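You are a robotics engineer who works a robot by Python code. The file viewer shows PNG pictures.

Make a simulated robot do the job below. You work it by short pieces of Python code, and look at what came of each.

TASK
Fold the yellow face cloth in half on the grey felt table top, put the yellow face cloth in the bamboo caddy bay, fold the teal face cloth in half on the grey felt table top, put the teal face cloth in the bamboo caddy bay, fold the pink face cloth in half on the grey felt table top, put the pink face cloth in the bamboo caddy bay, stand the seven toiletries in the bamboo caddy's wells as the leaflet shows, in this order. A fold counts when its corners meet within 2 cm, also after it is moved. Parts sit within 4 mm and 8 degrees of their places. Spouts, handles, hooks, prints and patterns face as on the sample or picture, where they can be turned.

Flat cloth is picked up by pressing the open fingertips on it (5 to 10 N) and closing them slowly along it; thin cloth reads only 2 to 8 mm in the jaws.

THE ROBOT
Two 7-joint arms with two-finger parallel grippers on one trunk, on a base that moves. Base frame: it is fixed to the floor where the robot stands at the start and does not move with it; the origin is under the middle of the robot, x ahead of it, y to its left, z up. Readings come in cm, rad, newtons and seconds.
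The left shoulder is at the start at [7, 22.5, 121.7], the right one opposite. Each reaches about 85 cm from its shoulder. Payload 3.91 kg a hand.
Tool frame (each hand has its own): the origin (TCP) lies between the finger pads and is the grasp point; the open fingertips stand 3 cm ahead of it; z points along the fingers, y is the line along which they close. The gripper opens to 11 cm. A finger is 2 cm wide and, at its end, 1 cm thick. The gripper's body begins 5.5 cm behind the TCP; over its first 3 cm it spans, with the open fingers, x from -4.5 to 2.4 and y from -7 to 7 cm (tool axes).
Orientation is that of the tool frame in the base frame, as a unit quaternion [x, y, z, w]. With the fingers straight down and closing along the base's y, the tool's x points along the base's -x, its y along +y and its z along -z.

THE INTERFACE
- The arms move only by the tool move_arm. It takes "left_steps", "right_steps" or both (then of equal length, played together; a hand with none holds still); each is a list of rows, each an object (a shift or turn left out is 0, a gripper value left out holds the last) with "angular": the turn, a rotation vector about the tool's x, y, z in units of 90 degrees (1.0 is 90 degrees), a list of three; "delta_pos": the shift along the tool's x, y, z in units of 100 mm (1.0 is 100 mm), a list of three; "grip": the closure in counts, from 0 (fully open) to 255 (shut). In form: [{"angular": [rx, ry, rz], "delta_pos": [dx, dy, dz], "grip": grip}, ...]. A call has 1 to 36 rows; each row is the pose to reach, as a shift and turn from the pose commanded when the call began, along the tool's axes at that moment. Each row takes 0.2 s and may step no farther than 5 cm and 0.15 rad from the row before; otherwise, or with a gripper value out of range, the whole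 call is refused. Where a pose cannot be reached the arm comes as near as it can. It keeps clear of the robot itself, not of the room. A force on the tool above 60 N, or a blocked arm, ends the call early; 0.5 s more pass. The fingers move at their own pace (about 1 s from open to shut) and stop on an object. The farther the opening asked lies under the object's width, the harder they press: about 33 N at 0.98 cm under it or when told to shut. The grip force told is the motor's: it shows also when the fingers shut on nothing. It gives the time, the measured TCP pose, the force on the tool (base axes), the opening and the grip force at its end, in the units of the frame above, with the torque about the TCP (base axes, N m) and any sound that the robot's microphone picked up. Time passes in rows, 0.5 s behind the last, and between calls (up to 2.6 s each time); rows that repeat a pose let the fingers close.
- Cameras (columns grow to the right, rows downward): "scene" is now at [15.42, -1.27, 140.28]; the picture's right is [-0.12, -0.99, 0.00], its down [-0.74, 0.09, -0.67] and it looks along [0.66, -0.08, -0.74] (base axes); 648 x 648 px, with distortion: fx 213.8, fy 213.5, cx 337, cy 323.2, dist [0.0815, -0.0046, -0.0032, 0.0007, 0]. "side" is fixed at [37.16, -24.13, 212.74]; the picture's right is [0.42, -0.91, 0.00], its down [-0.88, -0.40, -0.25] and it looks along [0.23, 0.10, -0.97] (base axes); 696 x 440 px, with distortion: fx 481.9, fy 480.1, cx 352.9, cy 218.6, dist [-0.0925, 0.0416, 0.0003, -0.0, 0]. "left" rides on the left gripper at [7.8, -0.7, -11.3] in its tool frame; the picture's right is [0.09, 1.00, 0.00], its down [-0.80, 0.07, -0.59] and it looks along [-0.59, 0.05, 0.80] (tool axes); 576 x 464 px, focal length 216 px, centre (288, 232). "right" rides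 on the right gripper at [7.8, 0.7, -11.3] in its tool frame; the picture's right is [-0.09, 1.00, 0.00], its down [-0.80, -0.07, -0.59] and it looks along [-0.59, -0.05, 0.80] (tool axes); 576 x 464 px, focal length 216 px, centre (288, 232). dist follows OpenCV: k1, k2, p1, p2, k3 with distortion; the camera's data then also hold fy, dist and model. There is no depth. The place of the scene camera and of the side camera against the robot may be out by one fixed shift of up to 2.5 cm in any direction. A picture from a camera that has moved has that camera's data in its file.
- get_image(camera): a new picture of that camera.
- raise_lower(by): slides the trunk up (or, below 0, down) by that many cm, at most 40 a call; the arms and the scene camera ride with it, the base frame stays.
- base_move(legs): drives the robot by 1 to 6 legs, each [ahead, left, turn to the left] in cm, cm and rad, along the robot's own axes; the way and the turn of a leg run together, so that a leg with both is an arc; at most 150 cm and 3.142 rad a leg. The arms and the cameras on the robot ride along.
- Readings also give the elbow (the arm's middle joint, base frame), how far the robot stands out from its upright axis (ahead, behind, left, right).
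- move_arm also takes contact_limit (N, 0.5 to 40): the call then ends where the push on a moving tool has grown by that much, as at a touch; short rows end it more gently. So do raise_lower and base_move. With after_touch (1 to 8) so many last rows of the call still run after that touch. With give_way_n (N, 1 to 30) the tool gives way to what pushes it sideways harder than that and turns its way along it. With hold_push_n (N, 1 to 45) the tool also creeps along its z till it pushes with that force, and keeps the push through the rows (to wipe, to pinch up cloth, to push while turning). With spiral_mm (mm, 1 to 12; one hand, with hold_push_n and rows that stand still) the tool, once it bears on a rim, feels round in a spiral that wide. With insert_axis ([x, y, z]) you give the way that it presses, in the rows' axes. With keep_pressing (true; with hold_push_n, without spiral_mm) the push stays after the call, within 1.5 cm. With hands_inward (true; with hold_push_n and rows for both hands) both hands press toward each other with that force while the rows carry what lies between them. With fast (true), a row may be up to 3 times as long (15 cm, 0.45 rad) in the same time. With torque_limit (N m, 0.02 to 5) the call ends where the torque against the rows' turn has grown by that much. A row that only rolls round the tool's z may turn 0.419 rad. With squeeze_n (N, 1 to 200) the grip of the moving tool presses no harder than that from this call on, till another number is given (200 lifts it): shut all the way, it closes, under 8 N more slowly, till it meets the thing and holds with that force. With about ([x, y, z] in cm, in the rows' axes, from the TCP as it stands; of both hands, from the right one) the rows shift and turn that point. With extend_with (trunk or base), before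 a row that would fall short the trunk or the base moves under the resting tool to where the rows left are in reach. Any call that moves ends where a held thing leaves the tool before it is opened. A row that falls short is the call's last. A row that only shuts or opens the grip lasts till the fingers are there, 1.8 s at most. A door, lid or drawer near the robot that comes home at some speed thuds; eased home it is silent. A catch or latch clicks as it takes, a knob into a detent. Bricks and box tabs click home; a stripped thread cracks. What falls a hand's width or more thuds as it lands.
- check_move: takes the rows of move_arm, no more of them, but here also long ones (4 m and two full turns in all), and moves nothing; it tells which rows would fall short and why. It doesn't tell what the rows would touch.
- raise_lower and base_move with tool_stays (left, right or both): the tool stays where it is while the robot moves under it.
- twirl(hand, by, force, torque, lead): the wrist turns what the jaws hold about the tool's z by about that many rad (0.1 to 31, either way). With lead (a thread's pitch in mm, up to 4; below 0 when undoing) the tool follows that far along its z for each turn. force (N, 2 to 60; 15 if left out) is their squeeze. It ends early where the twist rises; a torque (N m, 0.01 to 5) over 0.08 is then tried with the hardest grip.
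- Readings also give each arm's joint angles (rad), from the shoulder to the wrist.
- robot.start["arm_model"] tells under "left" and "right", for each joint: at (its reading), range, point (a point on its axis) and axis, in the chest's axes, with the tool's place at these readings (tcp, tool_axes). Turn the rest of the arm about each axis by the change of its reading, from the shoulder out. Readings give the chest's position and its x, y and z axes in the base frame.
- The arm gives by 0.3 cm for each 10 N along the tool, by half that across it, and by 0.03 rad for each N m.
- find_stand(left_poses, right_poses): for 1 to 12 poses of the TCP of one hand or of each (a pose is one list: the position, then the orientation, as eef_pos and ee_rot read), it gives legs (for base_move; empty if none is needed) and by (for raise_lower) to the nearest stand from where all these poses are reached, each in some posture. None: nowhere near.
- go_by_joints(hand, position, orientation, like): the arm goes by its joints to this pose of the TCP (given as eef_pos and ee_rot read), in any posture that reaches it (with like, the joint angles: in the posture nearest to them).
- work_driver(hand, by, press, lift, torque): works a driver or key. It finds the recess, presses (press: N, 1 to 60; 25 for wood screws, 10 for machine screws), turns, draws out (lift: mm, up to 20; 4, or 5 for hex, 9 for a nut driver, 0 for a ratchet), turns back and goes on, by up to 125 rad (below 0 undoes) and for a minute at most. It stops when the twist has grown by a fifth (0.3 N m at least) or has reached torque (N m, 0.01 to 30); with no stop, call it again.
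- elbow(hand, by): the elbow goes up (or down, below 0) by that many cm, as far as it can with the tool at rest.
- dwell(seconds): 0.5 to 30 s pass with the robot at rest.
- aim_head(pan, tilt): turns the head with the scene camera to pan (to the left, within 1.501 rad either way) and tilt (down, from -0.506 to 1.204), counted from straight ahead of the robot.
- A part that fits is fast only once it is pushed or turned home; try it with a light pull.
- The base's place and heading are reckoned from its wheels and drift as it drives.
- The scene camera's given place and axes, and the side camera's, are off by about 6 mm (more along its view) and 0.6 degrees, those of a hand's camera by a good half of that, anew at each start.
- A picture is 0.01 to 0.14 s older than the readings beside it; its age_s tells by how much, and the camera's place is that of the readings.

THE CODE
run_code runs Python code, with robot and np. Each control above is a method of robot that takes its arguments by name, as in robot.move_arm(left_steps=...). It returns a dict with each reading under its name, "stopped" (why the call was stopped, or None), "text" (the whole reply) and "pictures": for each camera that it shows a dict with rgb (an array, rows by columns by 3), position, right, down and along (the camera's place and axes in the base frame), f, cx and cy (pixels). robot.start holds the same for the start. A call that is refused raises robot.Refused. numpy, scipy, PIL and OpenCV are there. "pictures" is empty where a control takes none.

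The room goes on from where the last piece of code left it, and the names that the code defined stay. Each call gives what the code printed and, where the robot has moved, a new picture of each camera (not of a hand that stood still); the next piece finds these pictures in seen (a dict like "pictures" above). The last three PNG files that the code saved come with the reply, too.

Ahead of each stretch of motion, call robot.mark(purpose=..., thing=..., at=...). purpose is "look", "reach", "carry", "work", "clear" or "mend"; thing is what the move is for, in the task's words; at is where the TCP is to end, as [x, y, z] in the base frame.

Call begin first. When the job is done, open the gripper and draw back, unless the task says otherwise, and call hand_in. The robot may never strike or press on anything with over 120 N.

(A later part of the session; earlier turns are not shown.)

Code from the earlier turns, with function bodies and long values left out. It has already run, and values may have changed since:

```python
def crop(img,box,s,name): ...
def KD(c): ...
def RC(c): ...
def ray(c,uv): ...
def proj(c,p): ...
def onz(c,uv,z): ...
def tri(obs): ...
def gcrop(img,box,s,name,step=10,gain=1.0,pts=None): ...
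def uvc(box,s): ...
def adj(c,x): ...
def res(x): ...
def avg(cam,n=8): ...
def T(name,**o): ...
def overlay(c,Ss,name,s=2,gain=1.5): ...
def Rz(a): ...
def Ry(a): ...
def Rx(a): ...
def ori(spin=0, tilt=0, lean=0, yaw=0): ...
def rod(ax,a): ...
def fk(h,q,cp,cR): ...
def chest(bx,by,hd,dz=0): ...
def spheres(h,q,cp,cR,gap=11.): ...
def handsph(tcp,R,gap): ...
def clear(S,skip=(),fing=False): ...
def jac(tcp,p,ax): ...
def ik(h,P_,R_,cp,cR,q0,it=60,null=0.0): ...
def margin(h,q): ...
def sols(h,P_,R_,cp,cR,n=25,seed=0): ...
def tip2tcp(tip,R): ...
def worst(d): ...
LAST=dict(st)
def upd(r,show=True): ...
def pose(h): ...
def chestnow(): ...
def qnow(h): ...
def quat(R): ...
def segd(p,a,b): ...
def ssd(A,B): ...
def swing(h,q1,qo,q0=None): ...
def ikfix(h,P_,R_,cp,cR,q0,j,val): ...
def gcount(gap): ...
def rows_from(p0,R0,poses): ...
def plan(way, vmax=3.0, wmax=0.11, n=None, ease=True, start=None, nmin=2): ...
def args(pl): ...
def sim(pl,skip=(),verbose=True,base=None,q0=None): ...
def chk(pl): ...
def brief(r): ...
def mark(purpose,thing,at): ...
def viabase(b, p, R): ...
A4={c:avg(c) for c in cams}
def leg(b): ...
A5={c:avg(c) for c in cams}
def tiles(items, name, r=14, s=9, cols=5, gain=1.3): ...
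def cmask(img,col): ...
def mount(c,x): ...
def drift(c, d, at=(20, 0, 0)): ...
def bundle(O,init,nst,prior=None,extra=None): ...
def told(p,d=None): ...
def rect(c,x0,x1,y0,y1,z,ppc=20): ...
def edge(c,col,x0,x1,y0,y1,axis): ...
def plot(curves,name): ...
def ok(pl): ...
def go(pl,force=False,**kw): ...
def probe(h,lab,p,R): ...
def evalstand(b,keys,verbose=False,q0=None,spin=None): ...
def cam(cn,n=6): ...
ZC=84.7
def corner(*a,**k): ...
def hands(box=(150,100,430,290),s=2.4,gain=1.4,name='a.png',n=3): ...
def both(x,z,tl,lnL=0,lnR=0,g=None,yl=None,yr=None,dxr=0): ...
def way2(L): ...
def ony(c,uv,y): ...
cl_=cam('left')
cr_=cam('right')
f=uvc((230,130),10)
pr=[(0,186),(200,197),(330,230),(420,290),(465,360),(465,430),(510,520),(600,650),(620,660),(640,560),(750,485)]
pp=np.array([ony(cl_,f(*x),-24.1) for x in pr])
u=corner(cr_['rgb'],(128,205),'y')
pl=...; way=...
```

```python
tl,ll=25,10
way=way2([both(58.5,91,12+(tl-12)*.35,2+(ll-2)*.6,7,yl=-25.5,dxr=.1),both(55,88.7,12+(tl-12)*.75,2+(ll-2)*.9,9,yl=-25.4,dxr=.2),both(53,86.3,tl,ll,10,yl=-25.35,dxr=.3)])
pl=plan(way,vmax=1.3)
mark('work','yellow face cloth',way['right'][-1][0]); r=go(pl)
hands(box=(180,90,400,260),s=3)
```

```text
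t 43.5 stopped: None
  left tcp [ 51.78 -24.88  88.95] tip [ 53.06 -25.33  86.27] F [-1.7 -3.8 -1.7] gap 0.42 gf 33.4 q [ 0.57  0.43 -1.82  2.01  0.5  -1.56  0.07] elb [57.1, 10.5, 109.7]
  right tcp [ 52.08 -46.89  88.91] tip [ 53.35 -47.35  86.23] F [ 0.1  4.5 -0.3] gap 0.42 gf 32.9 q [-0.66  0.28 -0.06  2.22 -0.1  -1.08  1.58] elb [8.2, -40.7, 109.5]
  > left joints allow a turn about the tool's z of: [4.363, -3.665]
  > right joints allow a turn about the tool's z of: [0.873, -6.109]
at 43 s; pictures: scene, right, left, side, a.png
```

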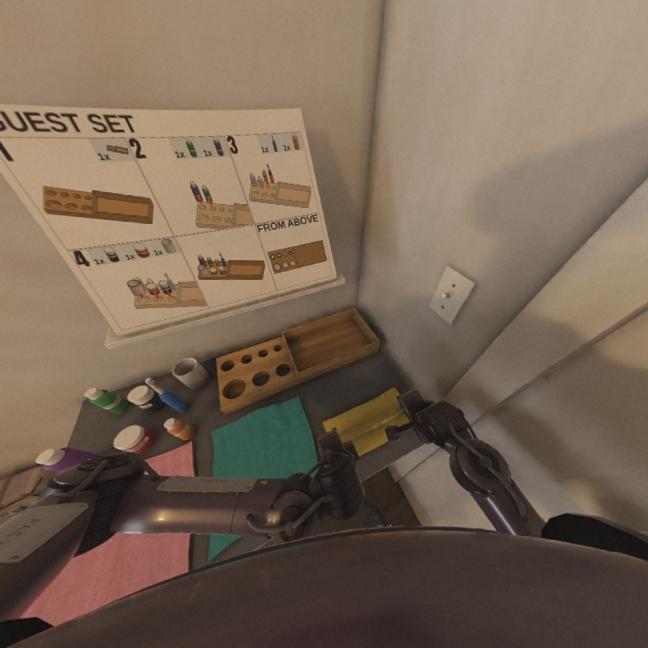

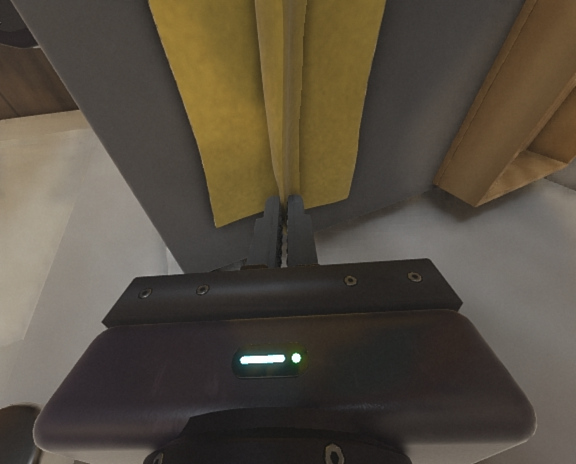

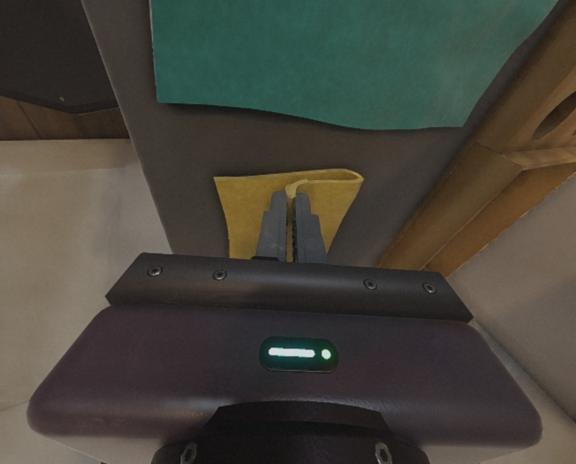

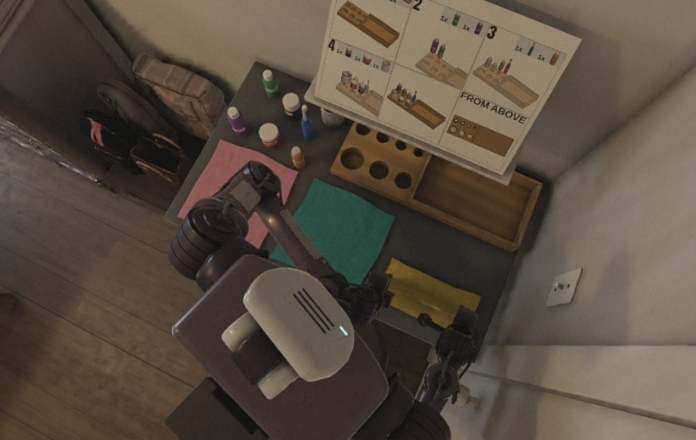

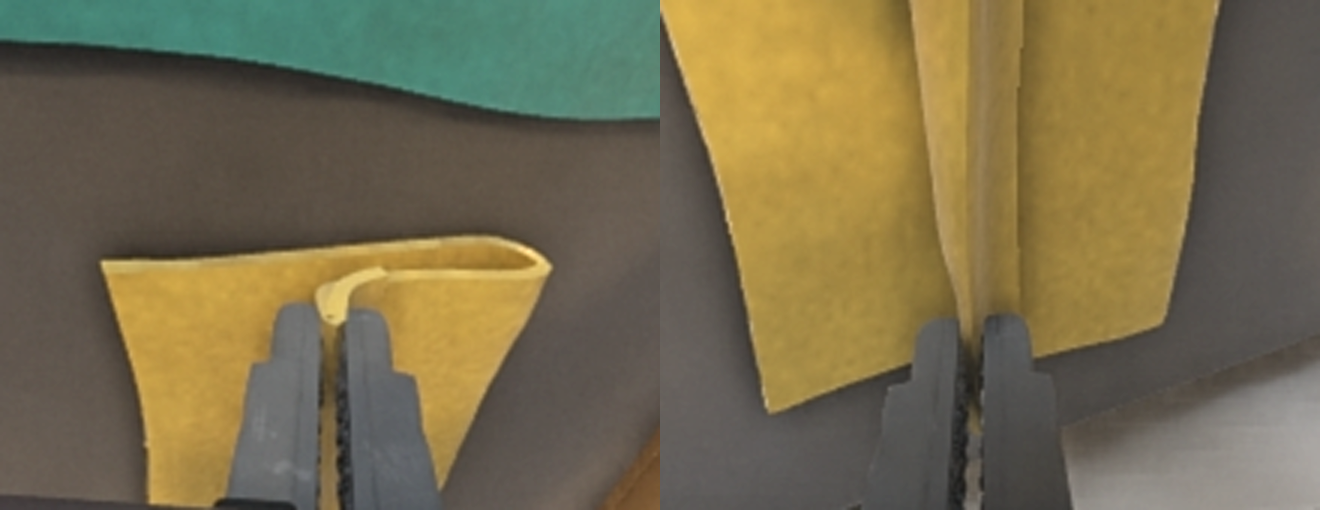

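```python
cl_=cam('left'); cr_=cam('right')
gcrop(cl_['rgb'],(205,155,375,215),8,'a.png',gain=1.5)
u=corner(cl_['rgb'],(214,177),'y'); print('NL',onz(cl_,u,ZC))
u=corner(cr_['rgb'],(216,227),'y'); print('NR',onz(cr_,u,ZC))
f=uvc((180,90),3)
pr=[(102,262),(300,251),(480,239),(515,247),(548,267),(520,275),(450,274),(385,277),(345,285),(322,300),(332,318),(352,285),(383,272)]
pp=np.array([ony(cl_,f(*x),-23.85) for x in pr]); print(pp); print(np.cumsum(np.linalg.norm(np.diff(pp,axis=0),axis=1)))
```

```text
NL [ 48.05 -23.6   84.7 ]
NR [ 48.26 -48.75  84.7 ]
[[ 48.12 -23.85  84.34]
 [ 52.83 -23.85  84.58]
 [ 58.23 -23.85  84.76]
 [ 59.07 -23.85  85.31]
 [ 59.42 -23.85  86.39]
 [ 58.3  -23.85  86.6 ]
 [ 56.32 -23.85  86.21]
 [ 54.5  -23.85  86.04]
 [ 53.33 -23.85  86.18]
 [ 52.53 -23.85  86.65]
 [ 52.47 -23.85  87.33]
 [ 53.51 -23.85  86.21]
 [ 54.56 -23.85  85.82]]
[ 4.71 10.13 11.13 12.27 13.4  15.42 17.25 18.43 19.36 20.04 21.56 22.68]
at 43 s; pictures: a.png
```

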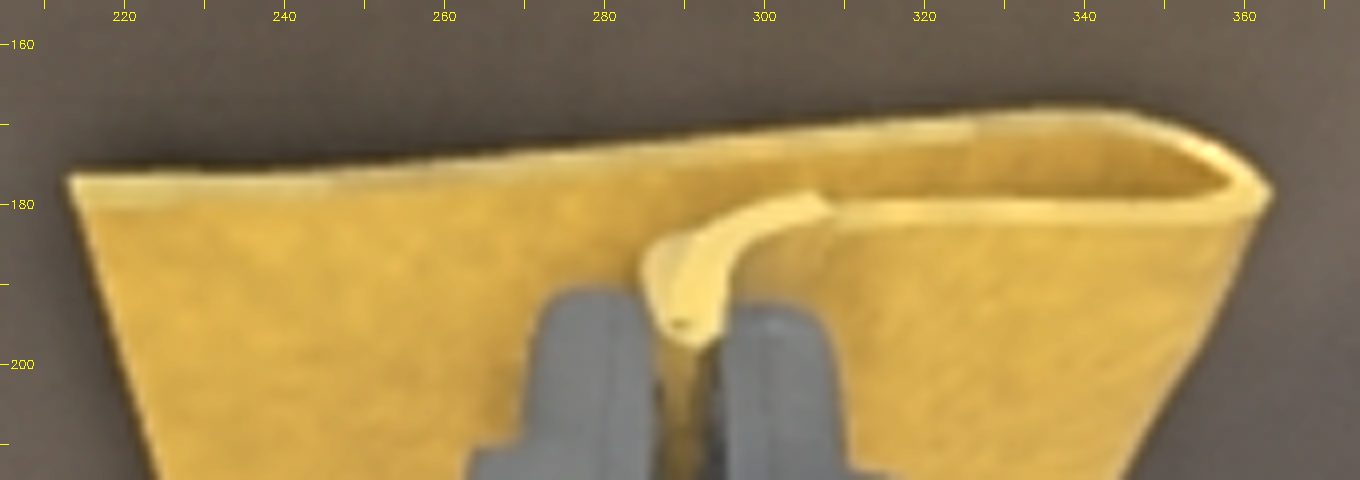

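```python
way=way2([both(53.2,88,22,9,9,g=4.0,yl=-25.35,dxr=.3),both(55,91,12,7,6,g=5.5,yl=-25.35,dxr=.3)])
for h in LAST:
    pass
g0={h:LAST[h+'_finger_gap'] for h in('left','right')}
for h in g0: LAST[h+'_finger_gap']=2.0
pl=plan(way,vmax=1.3)
for h in pl: pl[h][2].insert(0,(pl[h][0],pl[h][1],2.0))
sim(pl)
mark('clear','yellow face cloth',way['right'][-1][0]); r=go(pl)
hands(box=(160,90,400,260),s=2.8)
```

```text
left 8 rows; ik err 0.0 margin 0.31 q [ 0.13  0.36 -1.18  2.1   0.44 -1.7  -0.47] [('table', 6.8), ('shelf', 16.1), ('orange', 16.2), ('f:bayN', 17.4)]
right 8 rows; ik err 0.0 margin 0.25 q [-0.38 -0.    0.04  2.22 -0.29 -1.61  1.5 ] [('knob', 4.1), ('frame', 4.7), ('wallR', 6.6), ('table', 6.7)]
arms apart 6.5
NOT MOVED: left hand would fall short: row 7, 8 (row 7: the arm would meet the robot's body; short by 0.7 cm and 0.035 rad; another posture of the arm reaches the last pose; with extend_with the robot looks for a place from which the rows are in reach)
at 43 s; pictures: scene, side, a.png
```

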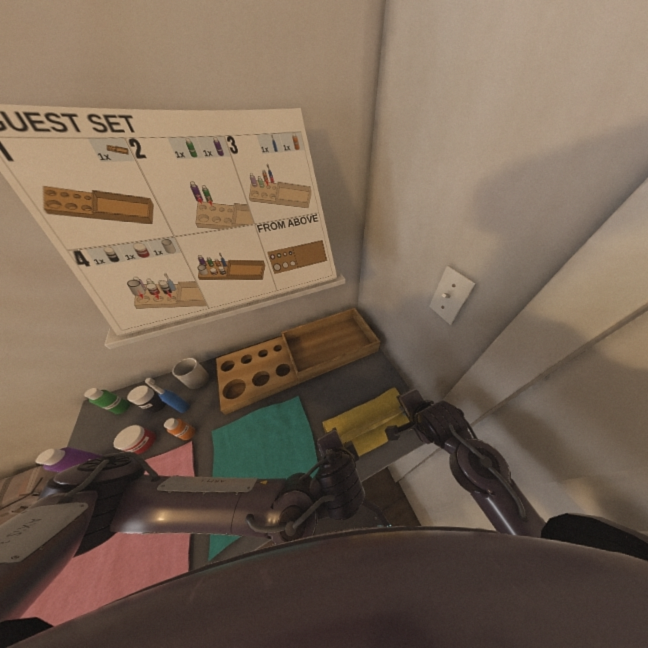

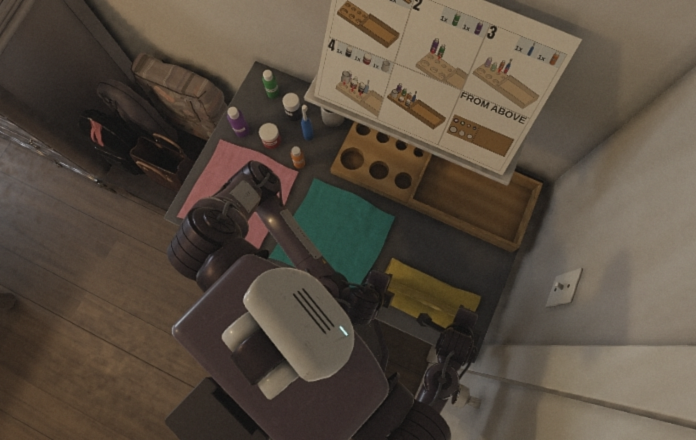

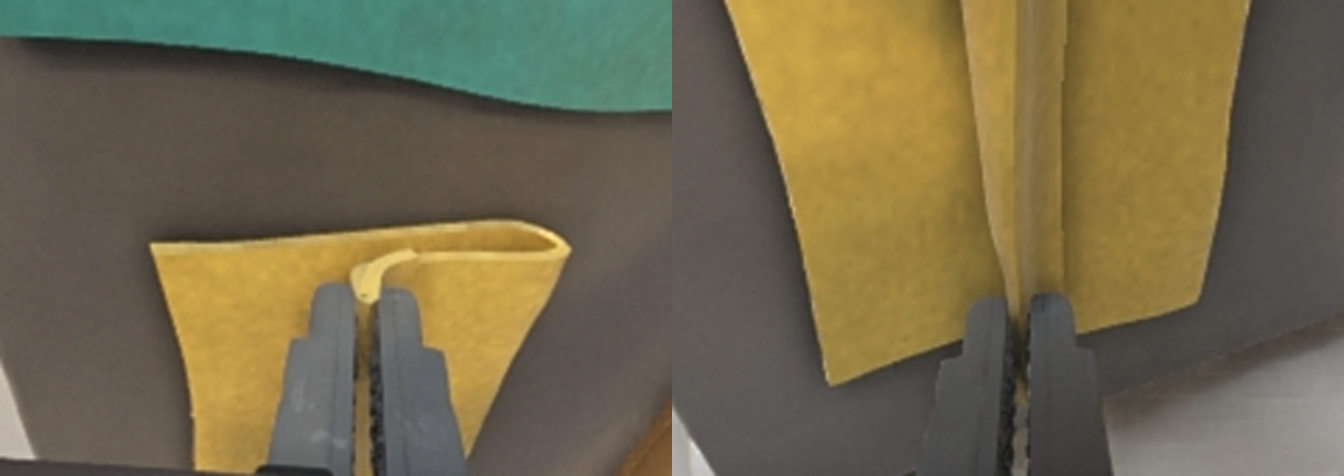

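```python
def release(way,first=2.0,vmax=1.3):
    g0={h:LAST[h+'_finger_gap'] for h in way}
    for h in g0: LAST[h+'_finger_gap']=first
    pl=plan(way,vmax=vmax)
    for h in pl: pl[h][2].insert(0,(pl[h][0],pl[h][1],first)); LAST[h+'_finger_gap']=g0[h]
    return pl
way=way2([both(53.2,88,22,10,9,g=4.0,yl=-25.35,dxr=.3),both(55,90,14,11,6,g=5.5,yl=-25.35,dxr=.3)])
pl=release(way); sim(pl)
mark('clear','yellow face cloth',way['right'][-1][0]); r=go(pl)
hands(box=(160,90,400,260),s=2.8)
```

```text
left 7 rows; ik err 0.0 margin 0.39 q [ 0.1   0.42 -1.21  2.12  0.47 -1.57 -0.45] [('table', 6.8), ('shelf', 16.1), ('orange', 16.2), ('f:bayN', 17.3)]
right 7 rows; ik err 0.0 margin 0.26 q [-0.41 -0.    0.06  2.21 -0.32 -1.53  1.52] [('knob', 4.1), ('frame', 4.7), ('wallR', 6.6), ('table', 6.7)]
arms apart 6.5
t 45.9 stopped: None
  left tcp [ 54.25 -24.68  92.85] tip [ 54.96 -25.23  89.99] F [-1.4  0.  -1.3] gap 5.33 gf 0.1 q [ 0.1   0.42 -1.2   2.12  0.44 -1.57 -0.44] elb [46.2, 13.8, 105.6]
  right tcp [ 54.55 -47.12  92.99] tip [ 55.29 -47.42  90.1 ] F [ 0.3  1.1 -1.2] gap 5.33 gf 0.1 q [-0.42  0.01  0.05  2.22 -0.28 -1.52  1.49] elb [15.8, -35.0, 105.4]
  > left joints allow a turn about the tool's z of: [3.665, -4.014]
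  > right joints allow a turn about the tool's z of: [2.618, -2.094]
at 46 s; pictures: scene, right, left, side, a.png
```

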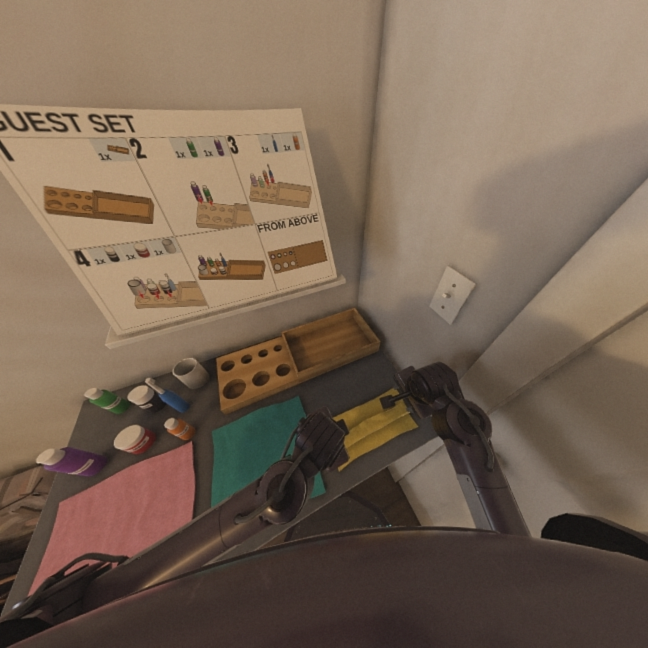

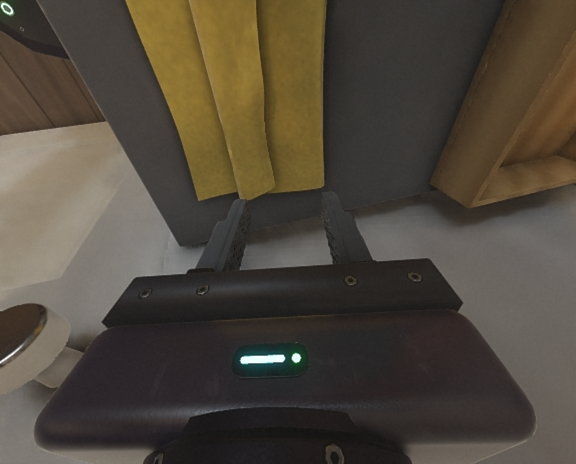

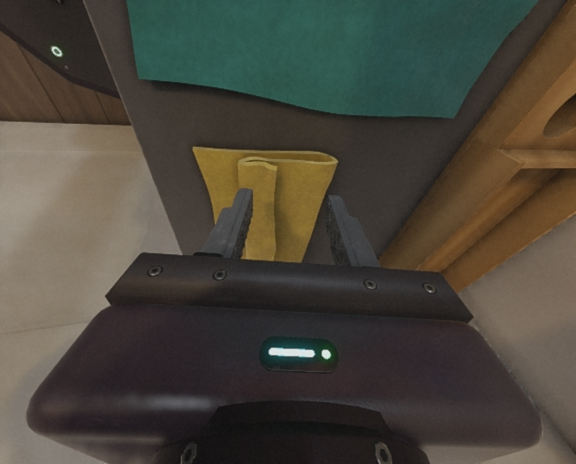

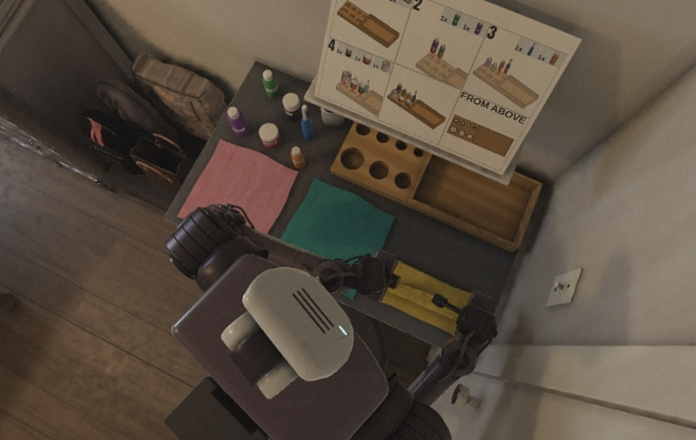

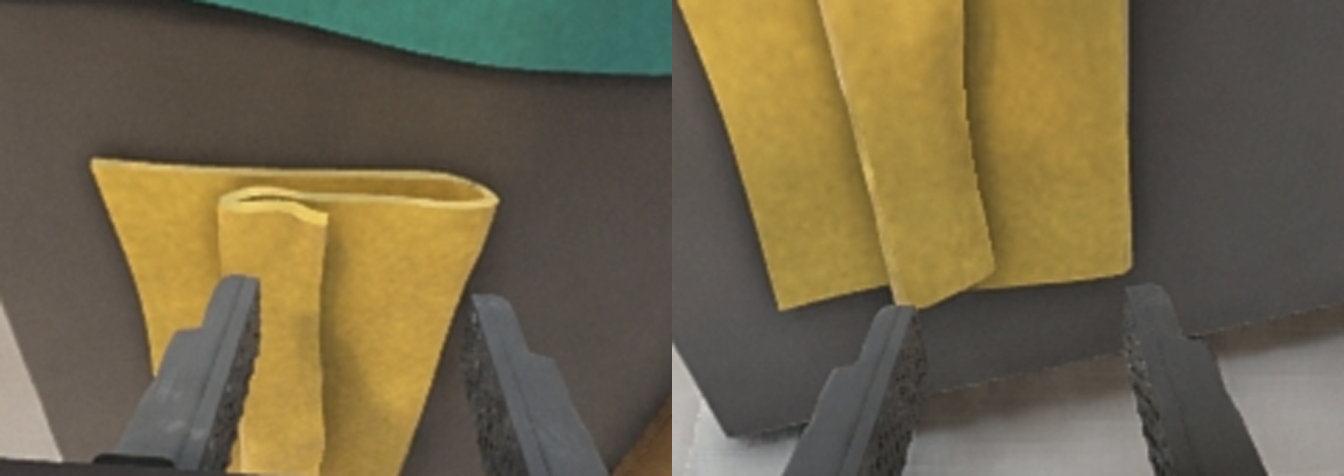

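```python
cl_=cam('left'); cr_=cam('right'); cs=cam('side'); csc=cam('scene')
gcrop(cl_['rgb'],(185,135,350,200),8,'a.png',gain=1.5)
gcrop(cr_['rgb'],(120,0,340,215),5,'b.png',gain=1.5)
gcrop(csc['rgb'],(320,375,430,480),9,'c.png',gain=1.5)
```

```text
at 46 s; pictures: a.png, b.png, c.png
```

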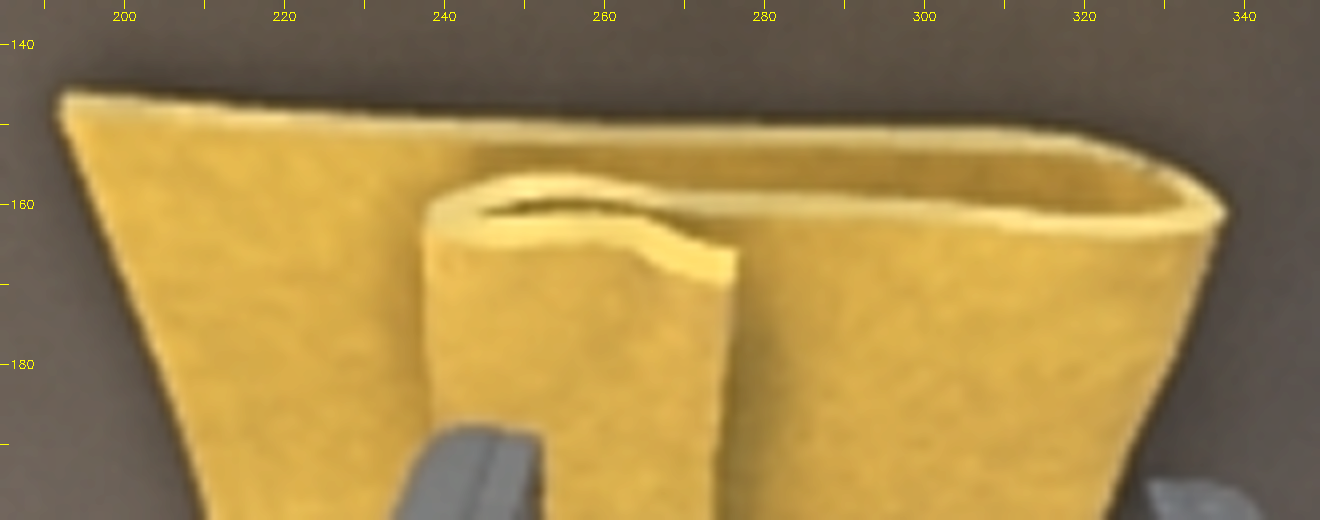

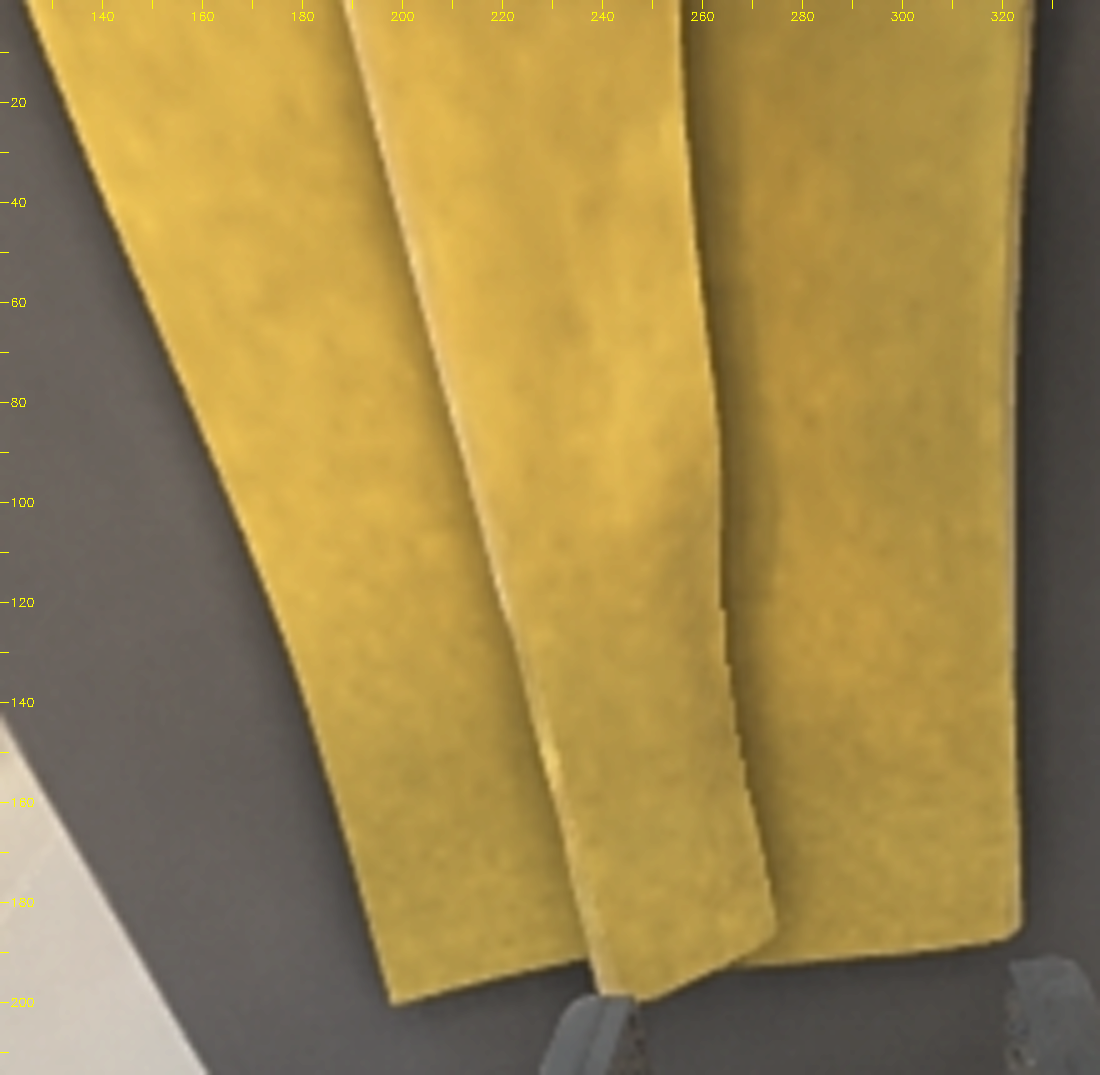

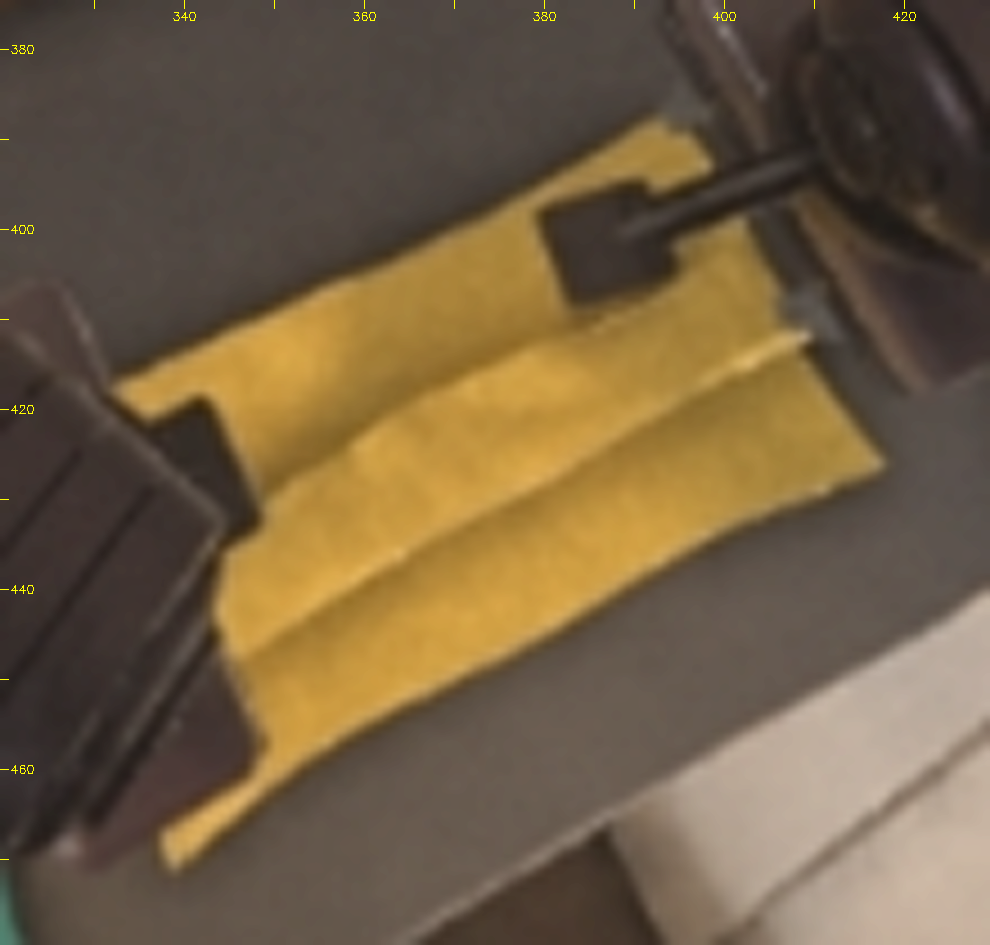

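```python
f=uvc((185,135),8); g=uvc((120,0),5); k=uvc((320,375),9)
for lab,x in(('NL',(60,100)),('lowmid',(600,134)),('low59',(1050,140)),('crease',(1222,212)),('top',(900,205)),('top',(560,183)),('hemfold',(427,215)),('hemcorner',(736,266))):
    print(lab,[ony(cl_,f(*x),y).round(1) for y in(-23.8,-24.3,-24.8)])
for lab,x in(('NR',(391,1006)),('hemfold',(600,995)),('hemcorner',(776,930)),('crease',(1020,932)),('hem mid',(683,20)),('hemfold mid',(345,5)),('crease mid',(1034,5))):
    print(lab,[onz(cr_,g(*x),z).round(1) for z in(84.7,85.7,86.7)])
print(tri([(cr_,g(1020,932)),(csc,k(662,118))]),tri([(cr_,g(391,1006)),(csc,k(886,463))]),tri([(cr_,g(612,1002)),(csc,k(808,333))]))
# hem edge height: intersect scene rays along the hem edge with the right camera's view of the same edge
edgeR=[g(683,20),g(700,250),g(718,430),g(722,600),g(740,750),g(776,920)]
edgeF=[g(345,5),g(420,300),g(490,560),g(550,790),g(598,985)]
def curveh(e,uv):
    best=None
    for z in np.arange(84.5,89,.05):
        p=onz(csc,uv,z); u=proj(cr_,p); e_=np.array(e); d=abs(u[0]-np.interp(u[1],e_[:,1],e_[:,0]))
        if best is None or d<best[0]: best=(d,p,u)
    return best
for x in((450,375),(540,342),(620,312)): print('edge',curveh(edgeR,k(*x)))
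for x in((520,492),(620,438),(720,380)): print('fold',curveh(edgeF,k(*x)))
```

```text
NL [array([ 48.1, -23.8,  84.5]), array([ 47.9, -24.3,  83.5]), array([ 47.8, -24.8,  82.5])]
lowmid [array([ 53.4, -23.8,  85. ]), array([ 53.5, -24.3,  84. ]), array([ 53.7, -24.8,  83. ])]
low59 [array([ 58.4, -23.8,  84.9]), array([ 58.9, -24.3,  84. ]), array([ 59.3, -24.8,  83. ])]
crease [array([ 59.9, -23.8,  86.5]), array([ 60.4, -24.3,  85.6]), array([ 60.9, -24.8,  84.7])]
top [array([ 56.3, -23.8,  86.4]), array([ 56.6, -24.3,  85.5]), array([ 56.9, -24.8,  84.6])]
top [array([ 52.9, -23.8,  86. ]), array([ 53. , -24.3,  85.1]), array([ 53.1, -24.8,  84.2])]
hemfold [array([ 51.5, -23.8,  86.6]), array([ 51.6, -24.3,  85.7]), array([ 51.6, -24.8,  84.9])]
hemcorner [array([ 54.4, -23.8,  87.5]), array([ 54.6, -24.3,  86.7]), array([ 54.8, -24.8,  85.9])]
NR [array([ 48.3, -48.8,  84.7]), array([ 48.5, -48.2,  85.7]), array([ 48.8, -47.6,  86.7])]
hemfold [array([ 52.1, -49.4,  84.7]), array([ 52.1, -48.8,  85.7]), array([ 52.1, -48.1,  86.7])]
hemcorner [array([ 55.7, -48.7,  84.7]), array([ 55.5, -48.1,  85.7]), array([ 55.4, -47.5,  86.7])]
crease [array([ 60.8, -49.8,  84.7]), array([ 60.4, -49.1,  85.7]), array([ 59.9, -48.5,  86.7])]
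hem mid [array([ 55.8, -36.4,  84.7]), array([ 55.6, -36.5,  85.7]), array([ 55.5, -36.6,  86.7])]
hemfold mid [array([ 52. , -36.1,  84.7]), array([ 52. , -36.2,  85.7]), array([ 52.1, -36.3,  86.7])]
crease mid [array([ 60.3, -36.4,  84.7]), array([ 59.9, -36.5,  85.7]), array([ 59.5, -36.6,  86.7])]
(array([ 59.67, -47.83,  87.66]), [0.16, 0.16]) (array([ 48.34, -48.67,  84.87]), [0.0, 0.0]) (array([ 52.25, -48.31,  86.59]), [0.1, 0.1])
edge (np.float64(0.05698731882324637), array([ 55.17, -36.44,  88.85]), array([256.16,  -6.23]))
edge (np.float64(0.00470998538656886), array([ 55.24, -39.97,  87.35]), array([262.8 ,  82.53]))
edge (np.float64(0.0033358044506144324), array([ 55.07, -42.95,  87.  ]), array([265.39, 131.98]))
fold (np.float64(0.043766920128348374), array([ 52.03, -37.4 ,  86.  ]), array([196.06,  30.07]))
fold (np.float64(0.02627596918432573), array([ 52.08, -41.1 ,  86.  ]), array([215.73, 105.04]))
fold (np.float64(0.005503369911593836), array([ 52.15, -44.81,  86.5 ]), array([230.3 , 160.71]))
at 46 s; pictures: none, as the robot has not moved
```

```python
hg=5.33/2
def push(xp,z,tl=0,ll=10,lr=5,dxr=.55): return both(xp-hg,z,tl,ll,lr,yl=-26.6,yr=-45.9,dxr=dxr)
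way=way2([push(56.0,88.2,5),push(55.5,86.4,0)])
pl=plan(way,vmax=1.2); sim(pl)
mark('mend','yellow face cloth',way['right'][-1][0]); r=go(pl)
hands(box=(160,90,400,260),s=2.8)
```

```text
left 6 rows; ik err 0.0 margin 0.41 q [-0.19  0.13 -0.85  1.98  0.38 -1.59 -0.78] [('table', 10.1), ('bayN', 17.2), ('bayL', 17.2), ('f:bayN', 17.7)]
right 6 rows; ik err 0.0 margin 0.28 q [-0.32  0.08 -0.06  2.06 -0.22 -1.72  1.56] [('frame', 5.0), ('wallR', 6.9), ('switch', 7.8), ('f:frame', 7.8)]
arms apart 5.3
t 47.5 stopped: None
  left tcp [ 52.74 -26.13  89.32] tip [ 52.74 -26.66  86.37] F [-0.3  0.1 -0.4] gap 5.33 gf 0.1 q [-0.2   0.13 -0.85  1.98  0.37 -1.59 -0.78] elb [35.99, 8.6, 103.9]
  right tcp [ 53.3  -45.65  89.36] tip [ 53.3  -45.92  86.37] F [ 0.6  1.5 -0.5] gap 5.33 gf 0.0 q [-0.32  0.06 -0.05  2.06 -0.28 -1.72  1.61] elb [18.1, -37.3, 104.5]
  > left joints allow a turn about the tool's z of: [3.316, -4.538]
  > right joints allow a turn about the tool's z of: [2.269, -1.222]
at 47 s; pictures: scene, right, left, side, a.png
```

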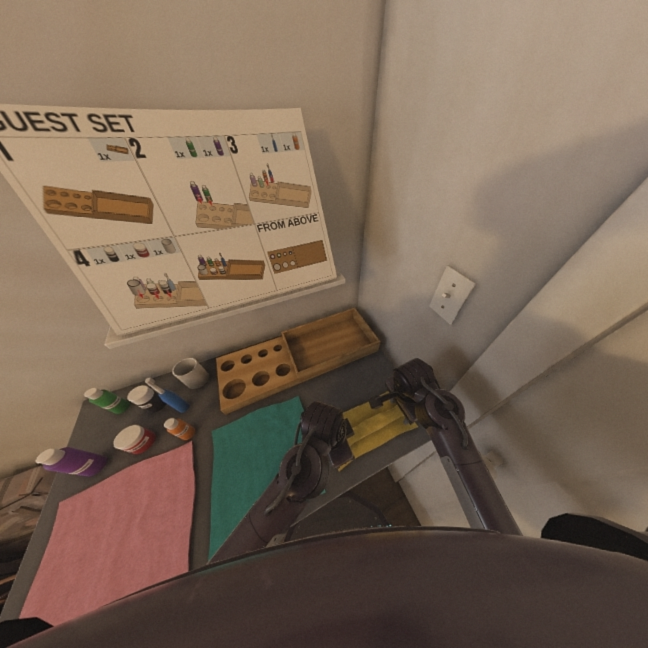

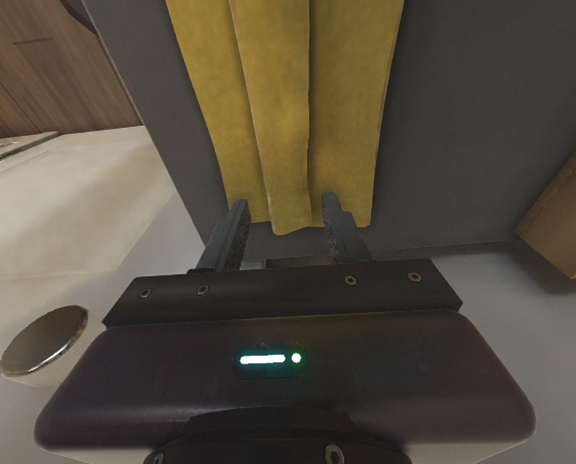

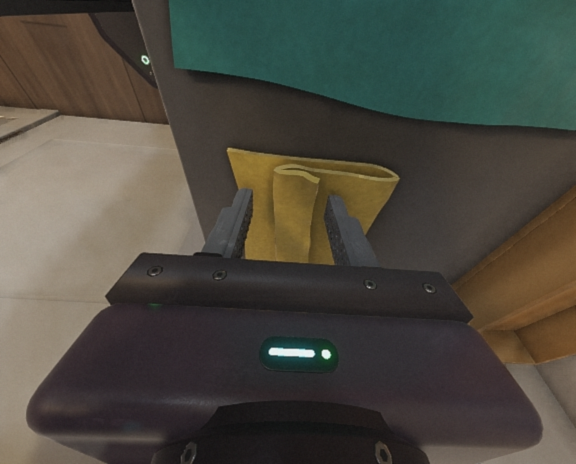

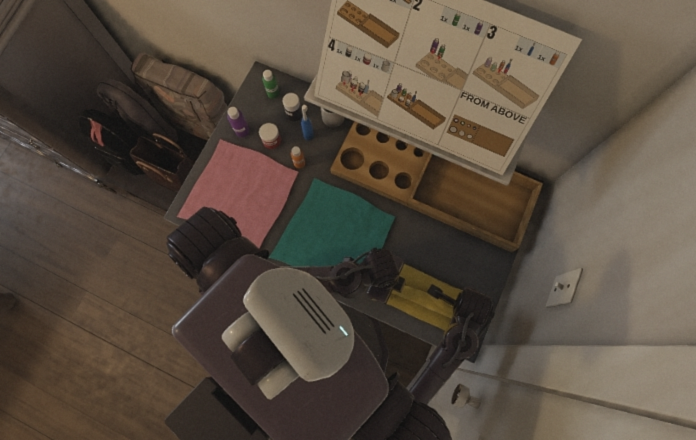

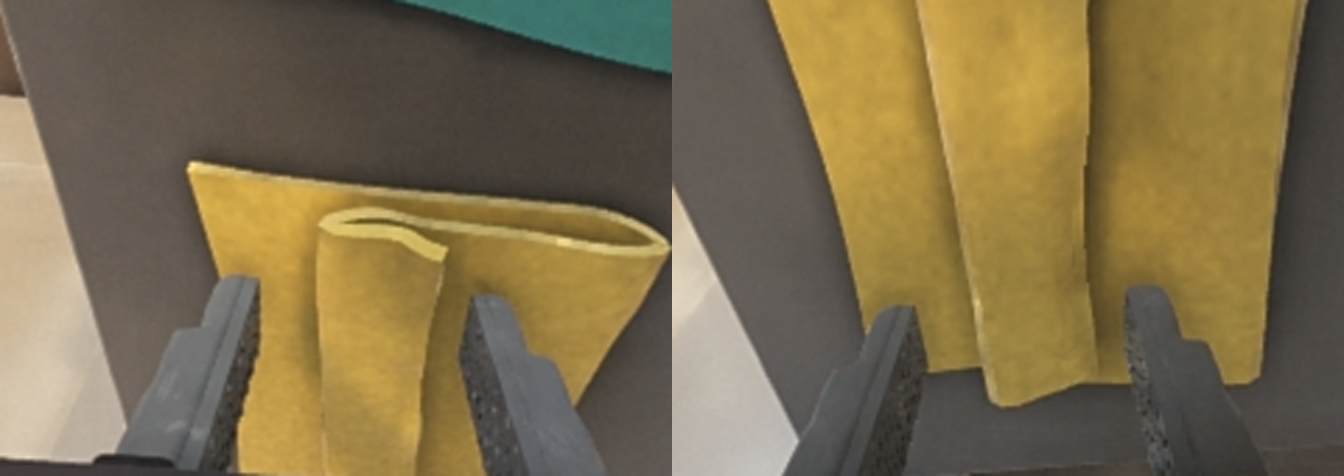

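```python
cl2=cam('left'); cr2=cam('right'); h2=uvc((160,90),2.8)
print('hem corner',tri([(cl_,f(736,266)),(cl2,h2(446,253))]))
print('hem fold',tri([(cl_,f(427,218)),(cl2,h2(320,224))]))
print('crease',tri([(cl_,f(1224,212)),(cl2,h2(670,247))]))
print('NL',tri([(cl_,f(60,100)),(cl2,h2(189,166))]))
print('R hem corner',tri([(cr_,g(776,928)),(cr2,h2(1097-672,373))]))
print('R crease',tri([(cr_,g(1020,932)),(cr2,h2(1259-672,379))]))
```

```text
hem corner (array([ 54.53, -24.19,  86.88]), [0.0, 0.0])
hem fold (array([ 51.53, -23.92,  86.5 ]), [0.02, 0.02])
crease (array([ 60.8 , -24.62,  84.98]), [0.01, 0.01])
NL (array([ 48.11, -23.76,  84.59]), [0.02, 0.02])
R hem corner (array([ 55.35, -47.5 ,  86.68]), [0.01, 0.01])
R crease (array([ 60.57, -49.44,  85.22]), [0.01, 0.01])
at 47 s; pictures: none, as the robot has not moved
```

```python
way=way2([push(55.2,85.9,dxr=.7),push(54.2,85.9,dxr=.7),push(53.6,86.6,dxr=.7),push(52.7,87.4,1,dxr=.7),push(51.5,87.8,3,dxr=.6),push(49.8,87.7,6,lr=8,dxr=.5)])
pl=plan(way,vmax=.7); sim(pl)
mark('mend','yellow face cloth',way['right'][-1][0]); r=go(pl)
hands(box=(160,90,440,260),s=2.4)
```

```text
left 13 rows; ik err 0.0 margin 0.4 q [ 0.02  0.34 -1.28  2.08  0.43 -1.58 -0.38] [('table', 9.6), ('bayN', 17.2), ('bayL', 17.2), ('block', 18.0)]
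right 13 rows; ik err 0.0 margin 0.22 q [-0.61  0.17 -0.02  2.29 -0.27 -1.54  1.65] [('knob', 3.6), ('frame', 6.2), ('f:knob', 6.9), ('wallR', 8.1)]
arms apart 4.4
t 50.5 stopped: None
  left tcp [ 46.91 -26.1   90.61] tip [ 47.23 -26.6   87.67] F [-0.4  0.1  0.1] gap 5.33 gf 0.1 q [ 0.03  0.34 -1.28  2.07  0.44 -1.58 -0.38] elb [43.6, 12.4, 104.7]
  right tcp [ 47.36 -45.51  90.61] tip [ 47.66 -45.93  87.65] F [-0.1  1.2 -0.6] gap 5.33 gf 0.1 q [-0.61  0.17 -0.03  2.29 -0.28 -1.54  1.66] elb [9.8, -38.2, 108.1]
  > left joints allow a turn about the tool's z of: [3.84, -4.014]
  > right joints allow a turn about the tool's z of: [2.269, -2.793]
at 50 s; pictures: scene, right, left, side, a.png
```

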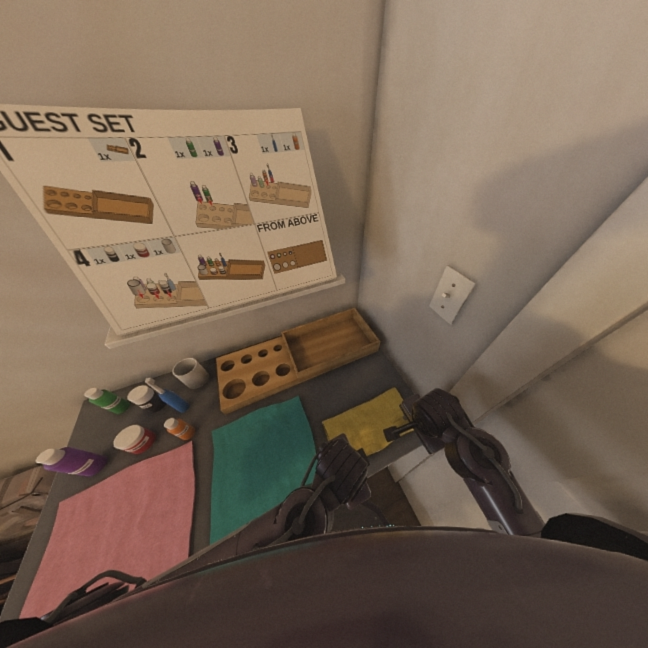

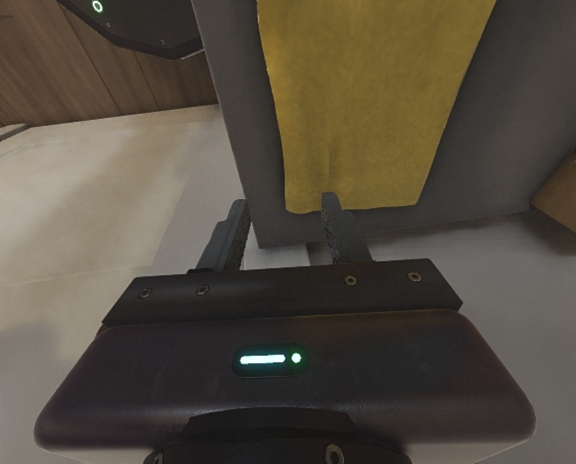

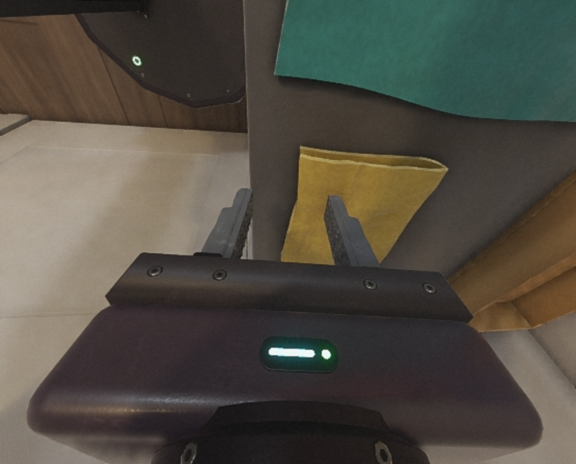

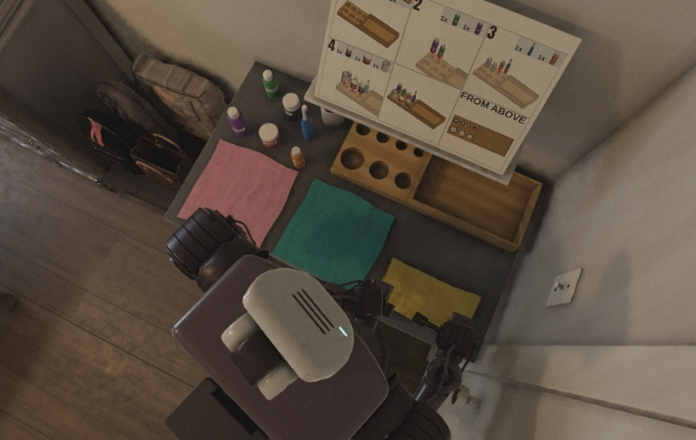

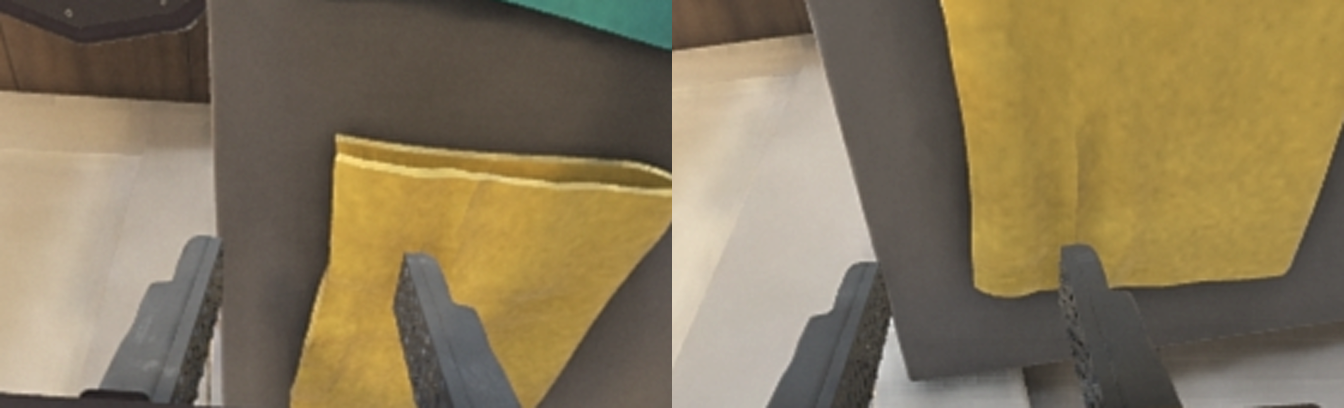

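```python
cl3=cam('left'); cr3=cam('right'); h3=uvc((160,90),2.4)
print('lower NL',onz(cl3,h3(336,137),84.6),'upper',onz(cl3,h3(337,157),85.4))
print('upper NR',onz(cr3,h3(975-672,289),85.4))
print('crease L',onz(cl3,(447,169),85.1),'crease R',onz(cr3,(417,204),85.1))
gcrop(A5['left']['rgb'],(340,120,576,270),5,'a.png',gain=1.5)
gcrop(A5['right']['rgb'],(320,130,520,260),6,'b.png',gain=1.5)
gcrop(A4['right']['rgb'],(370,200,530,300),7,'c.png',gain=1.5)
```

```text
lower NL [ 48.04 -23.66  84.6 ] upper [ 48.01 -23.93  85.4 ]
upper NR [ 47.9 -48.1  85.4]
crease L [ 60.88 -24.58  85.1 ] crease R [ 60.8  -49.76  85.1 ]
at 50 s; pictures: a.png, b.png, c.png
```

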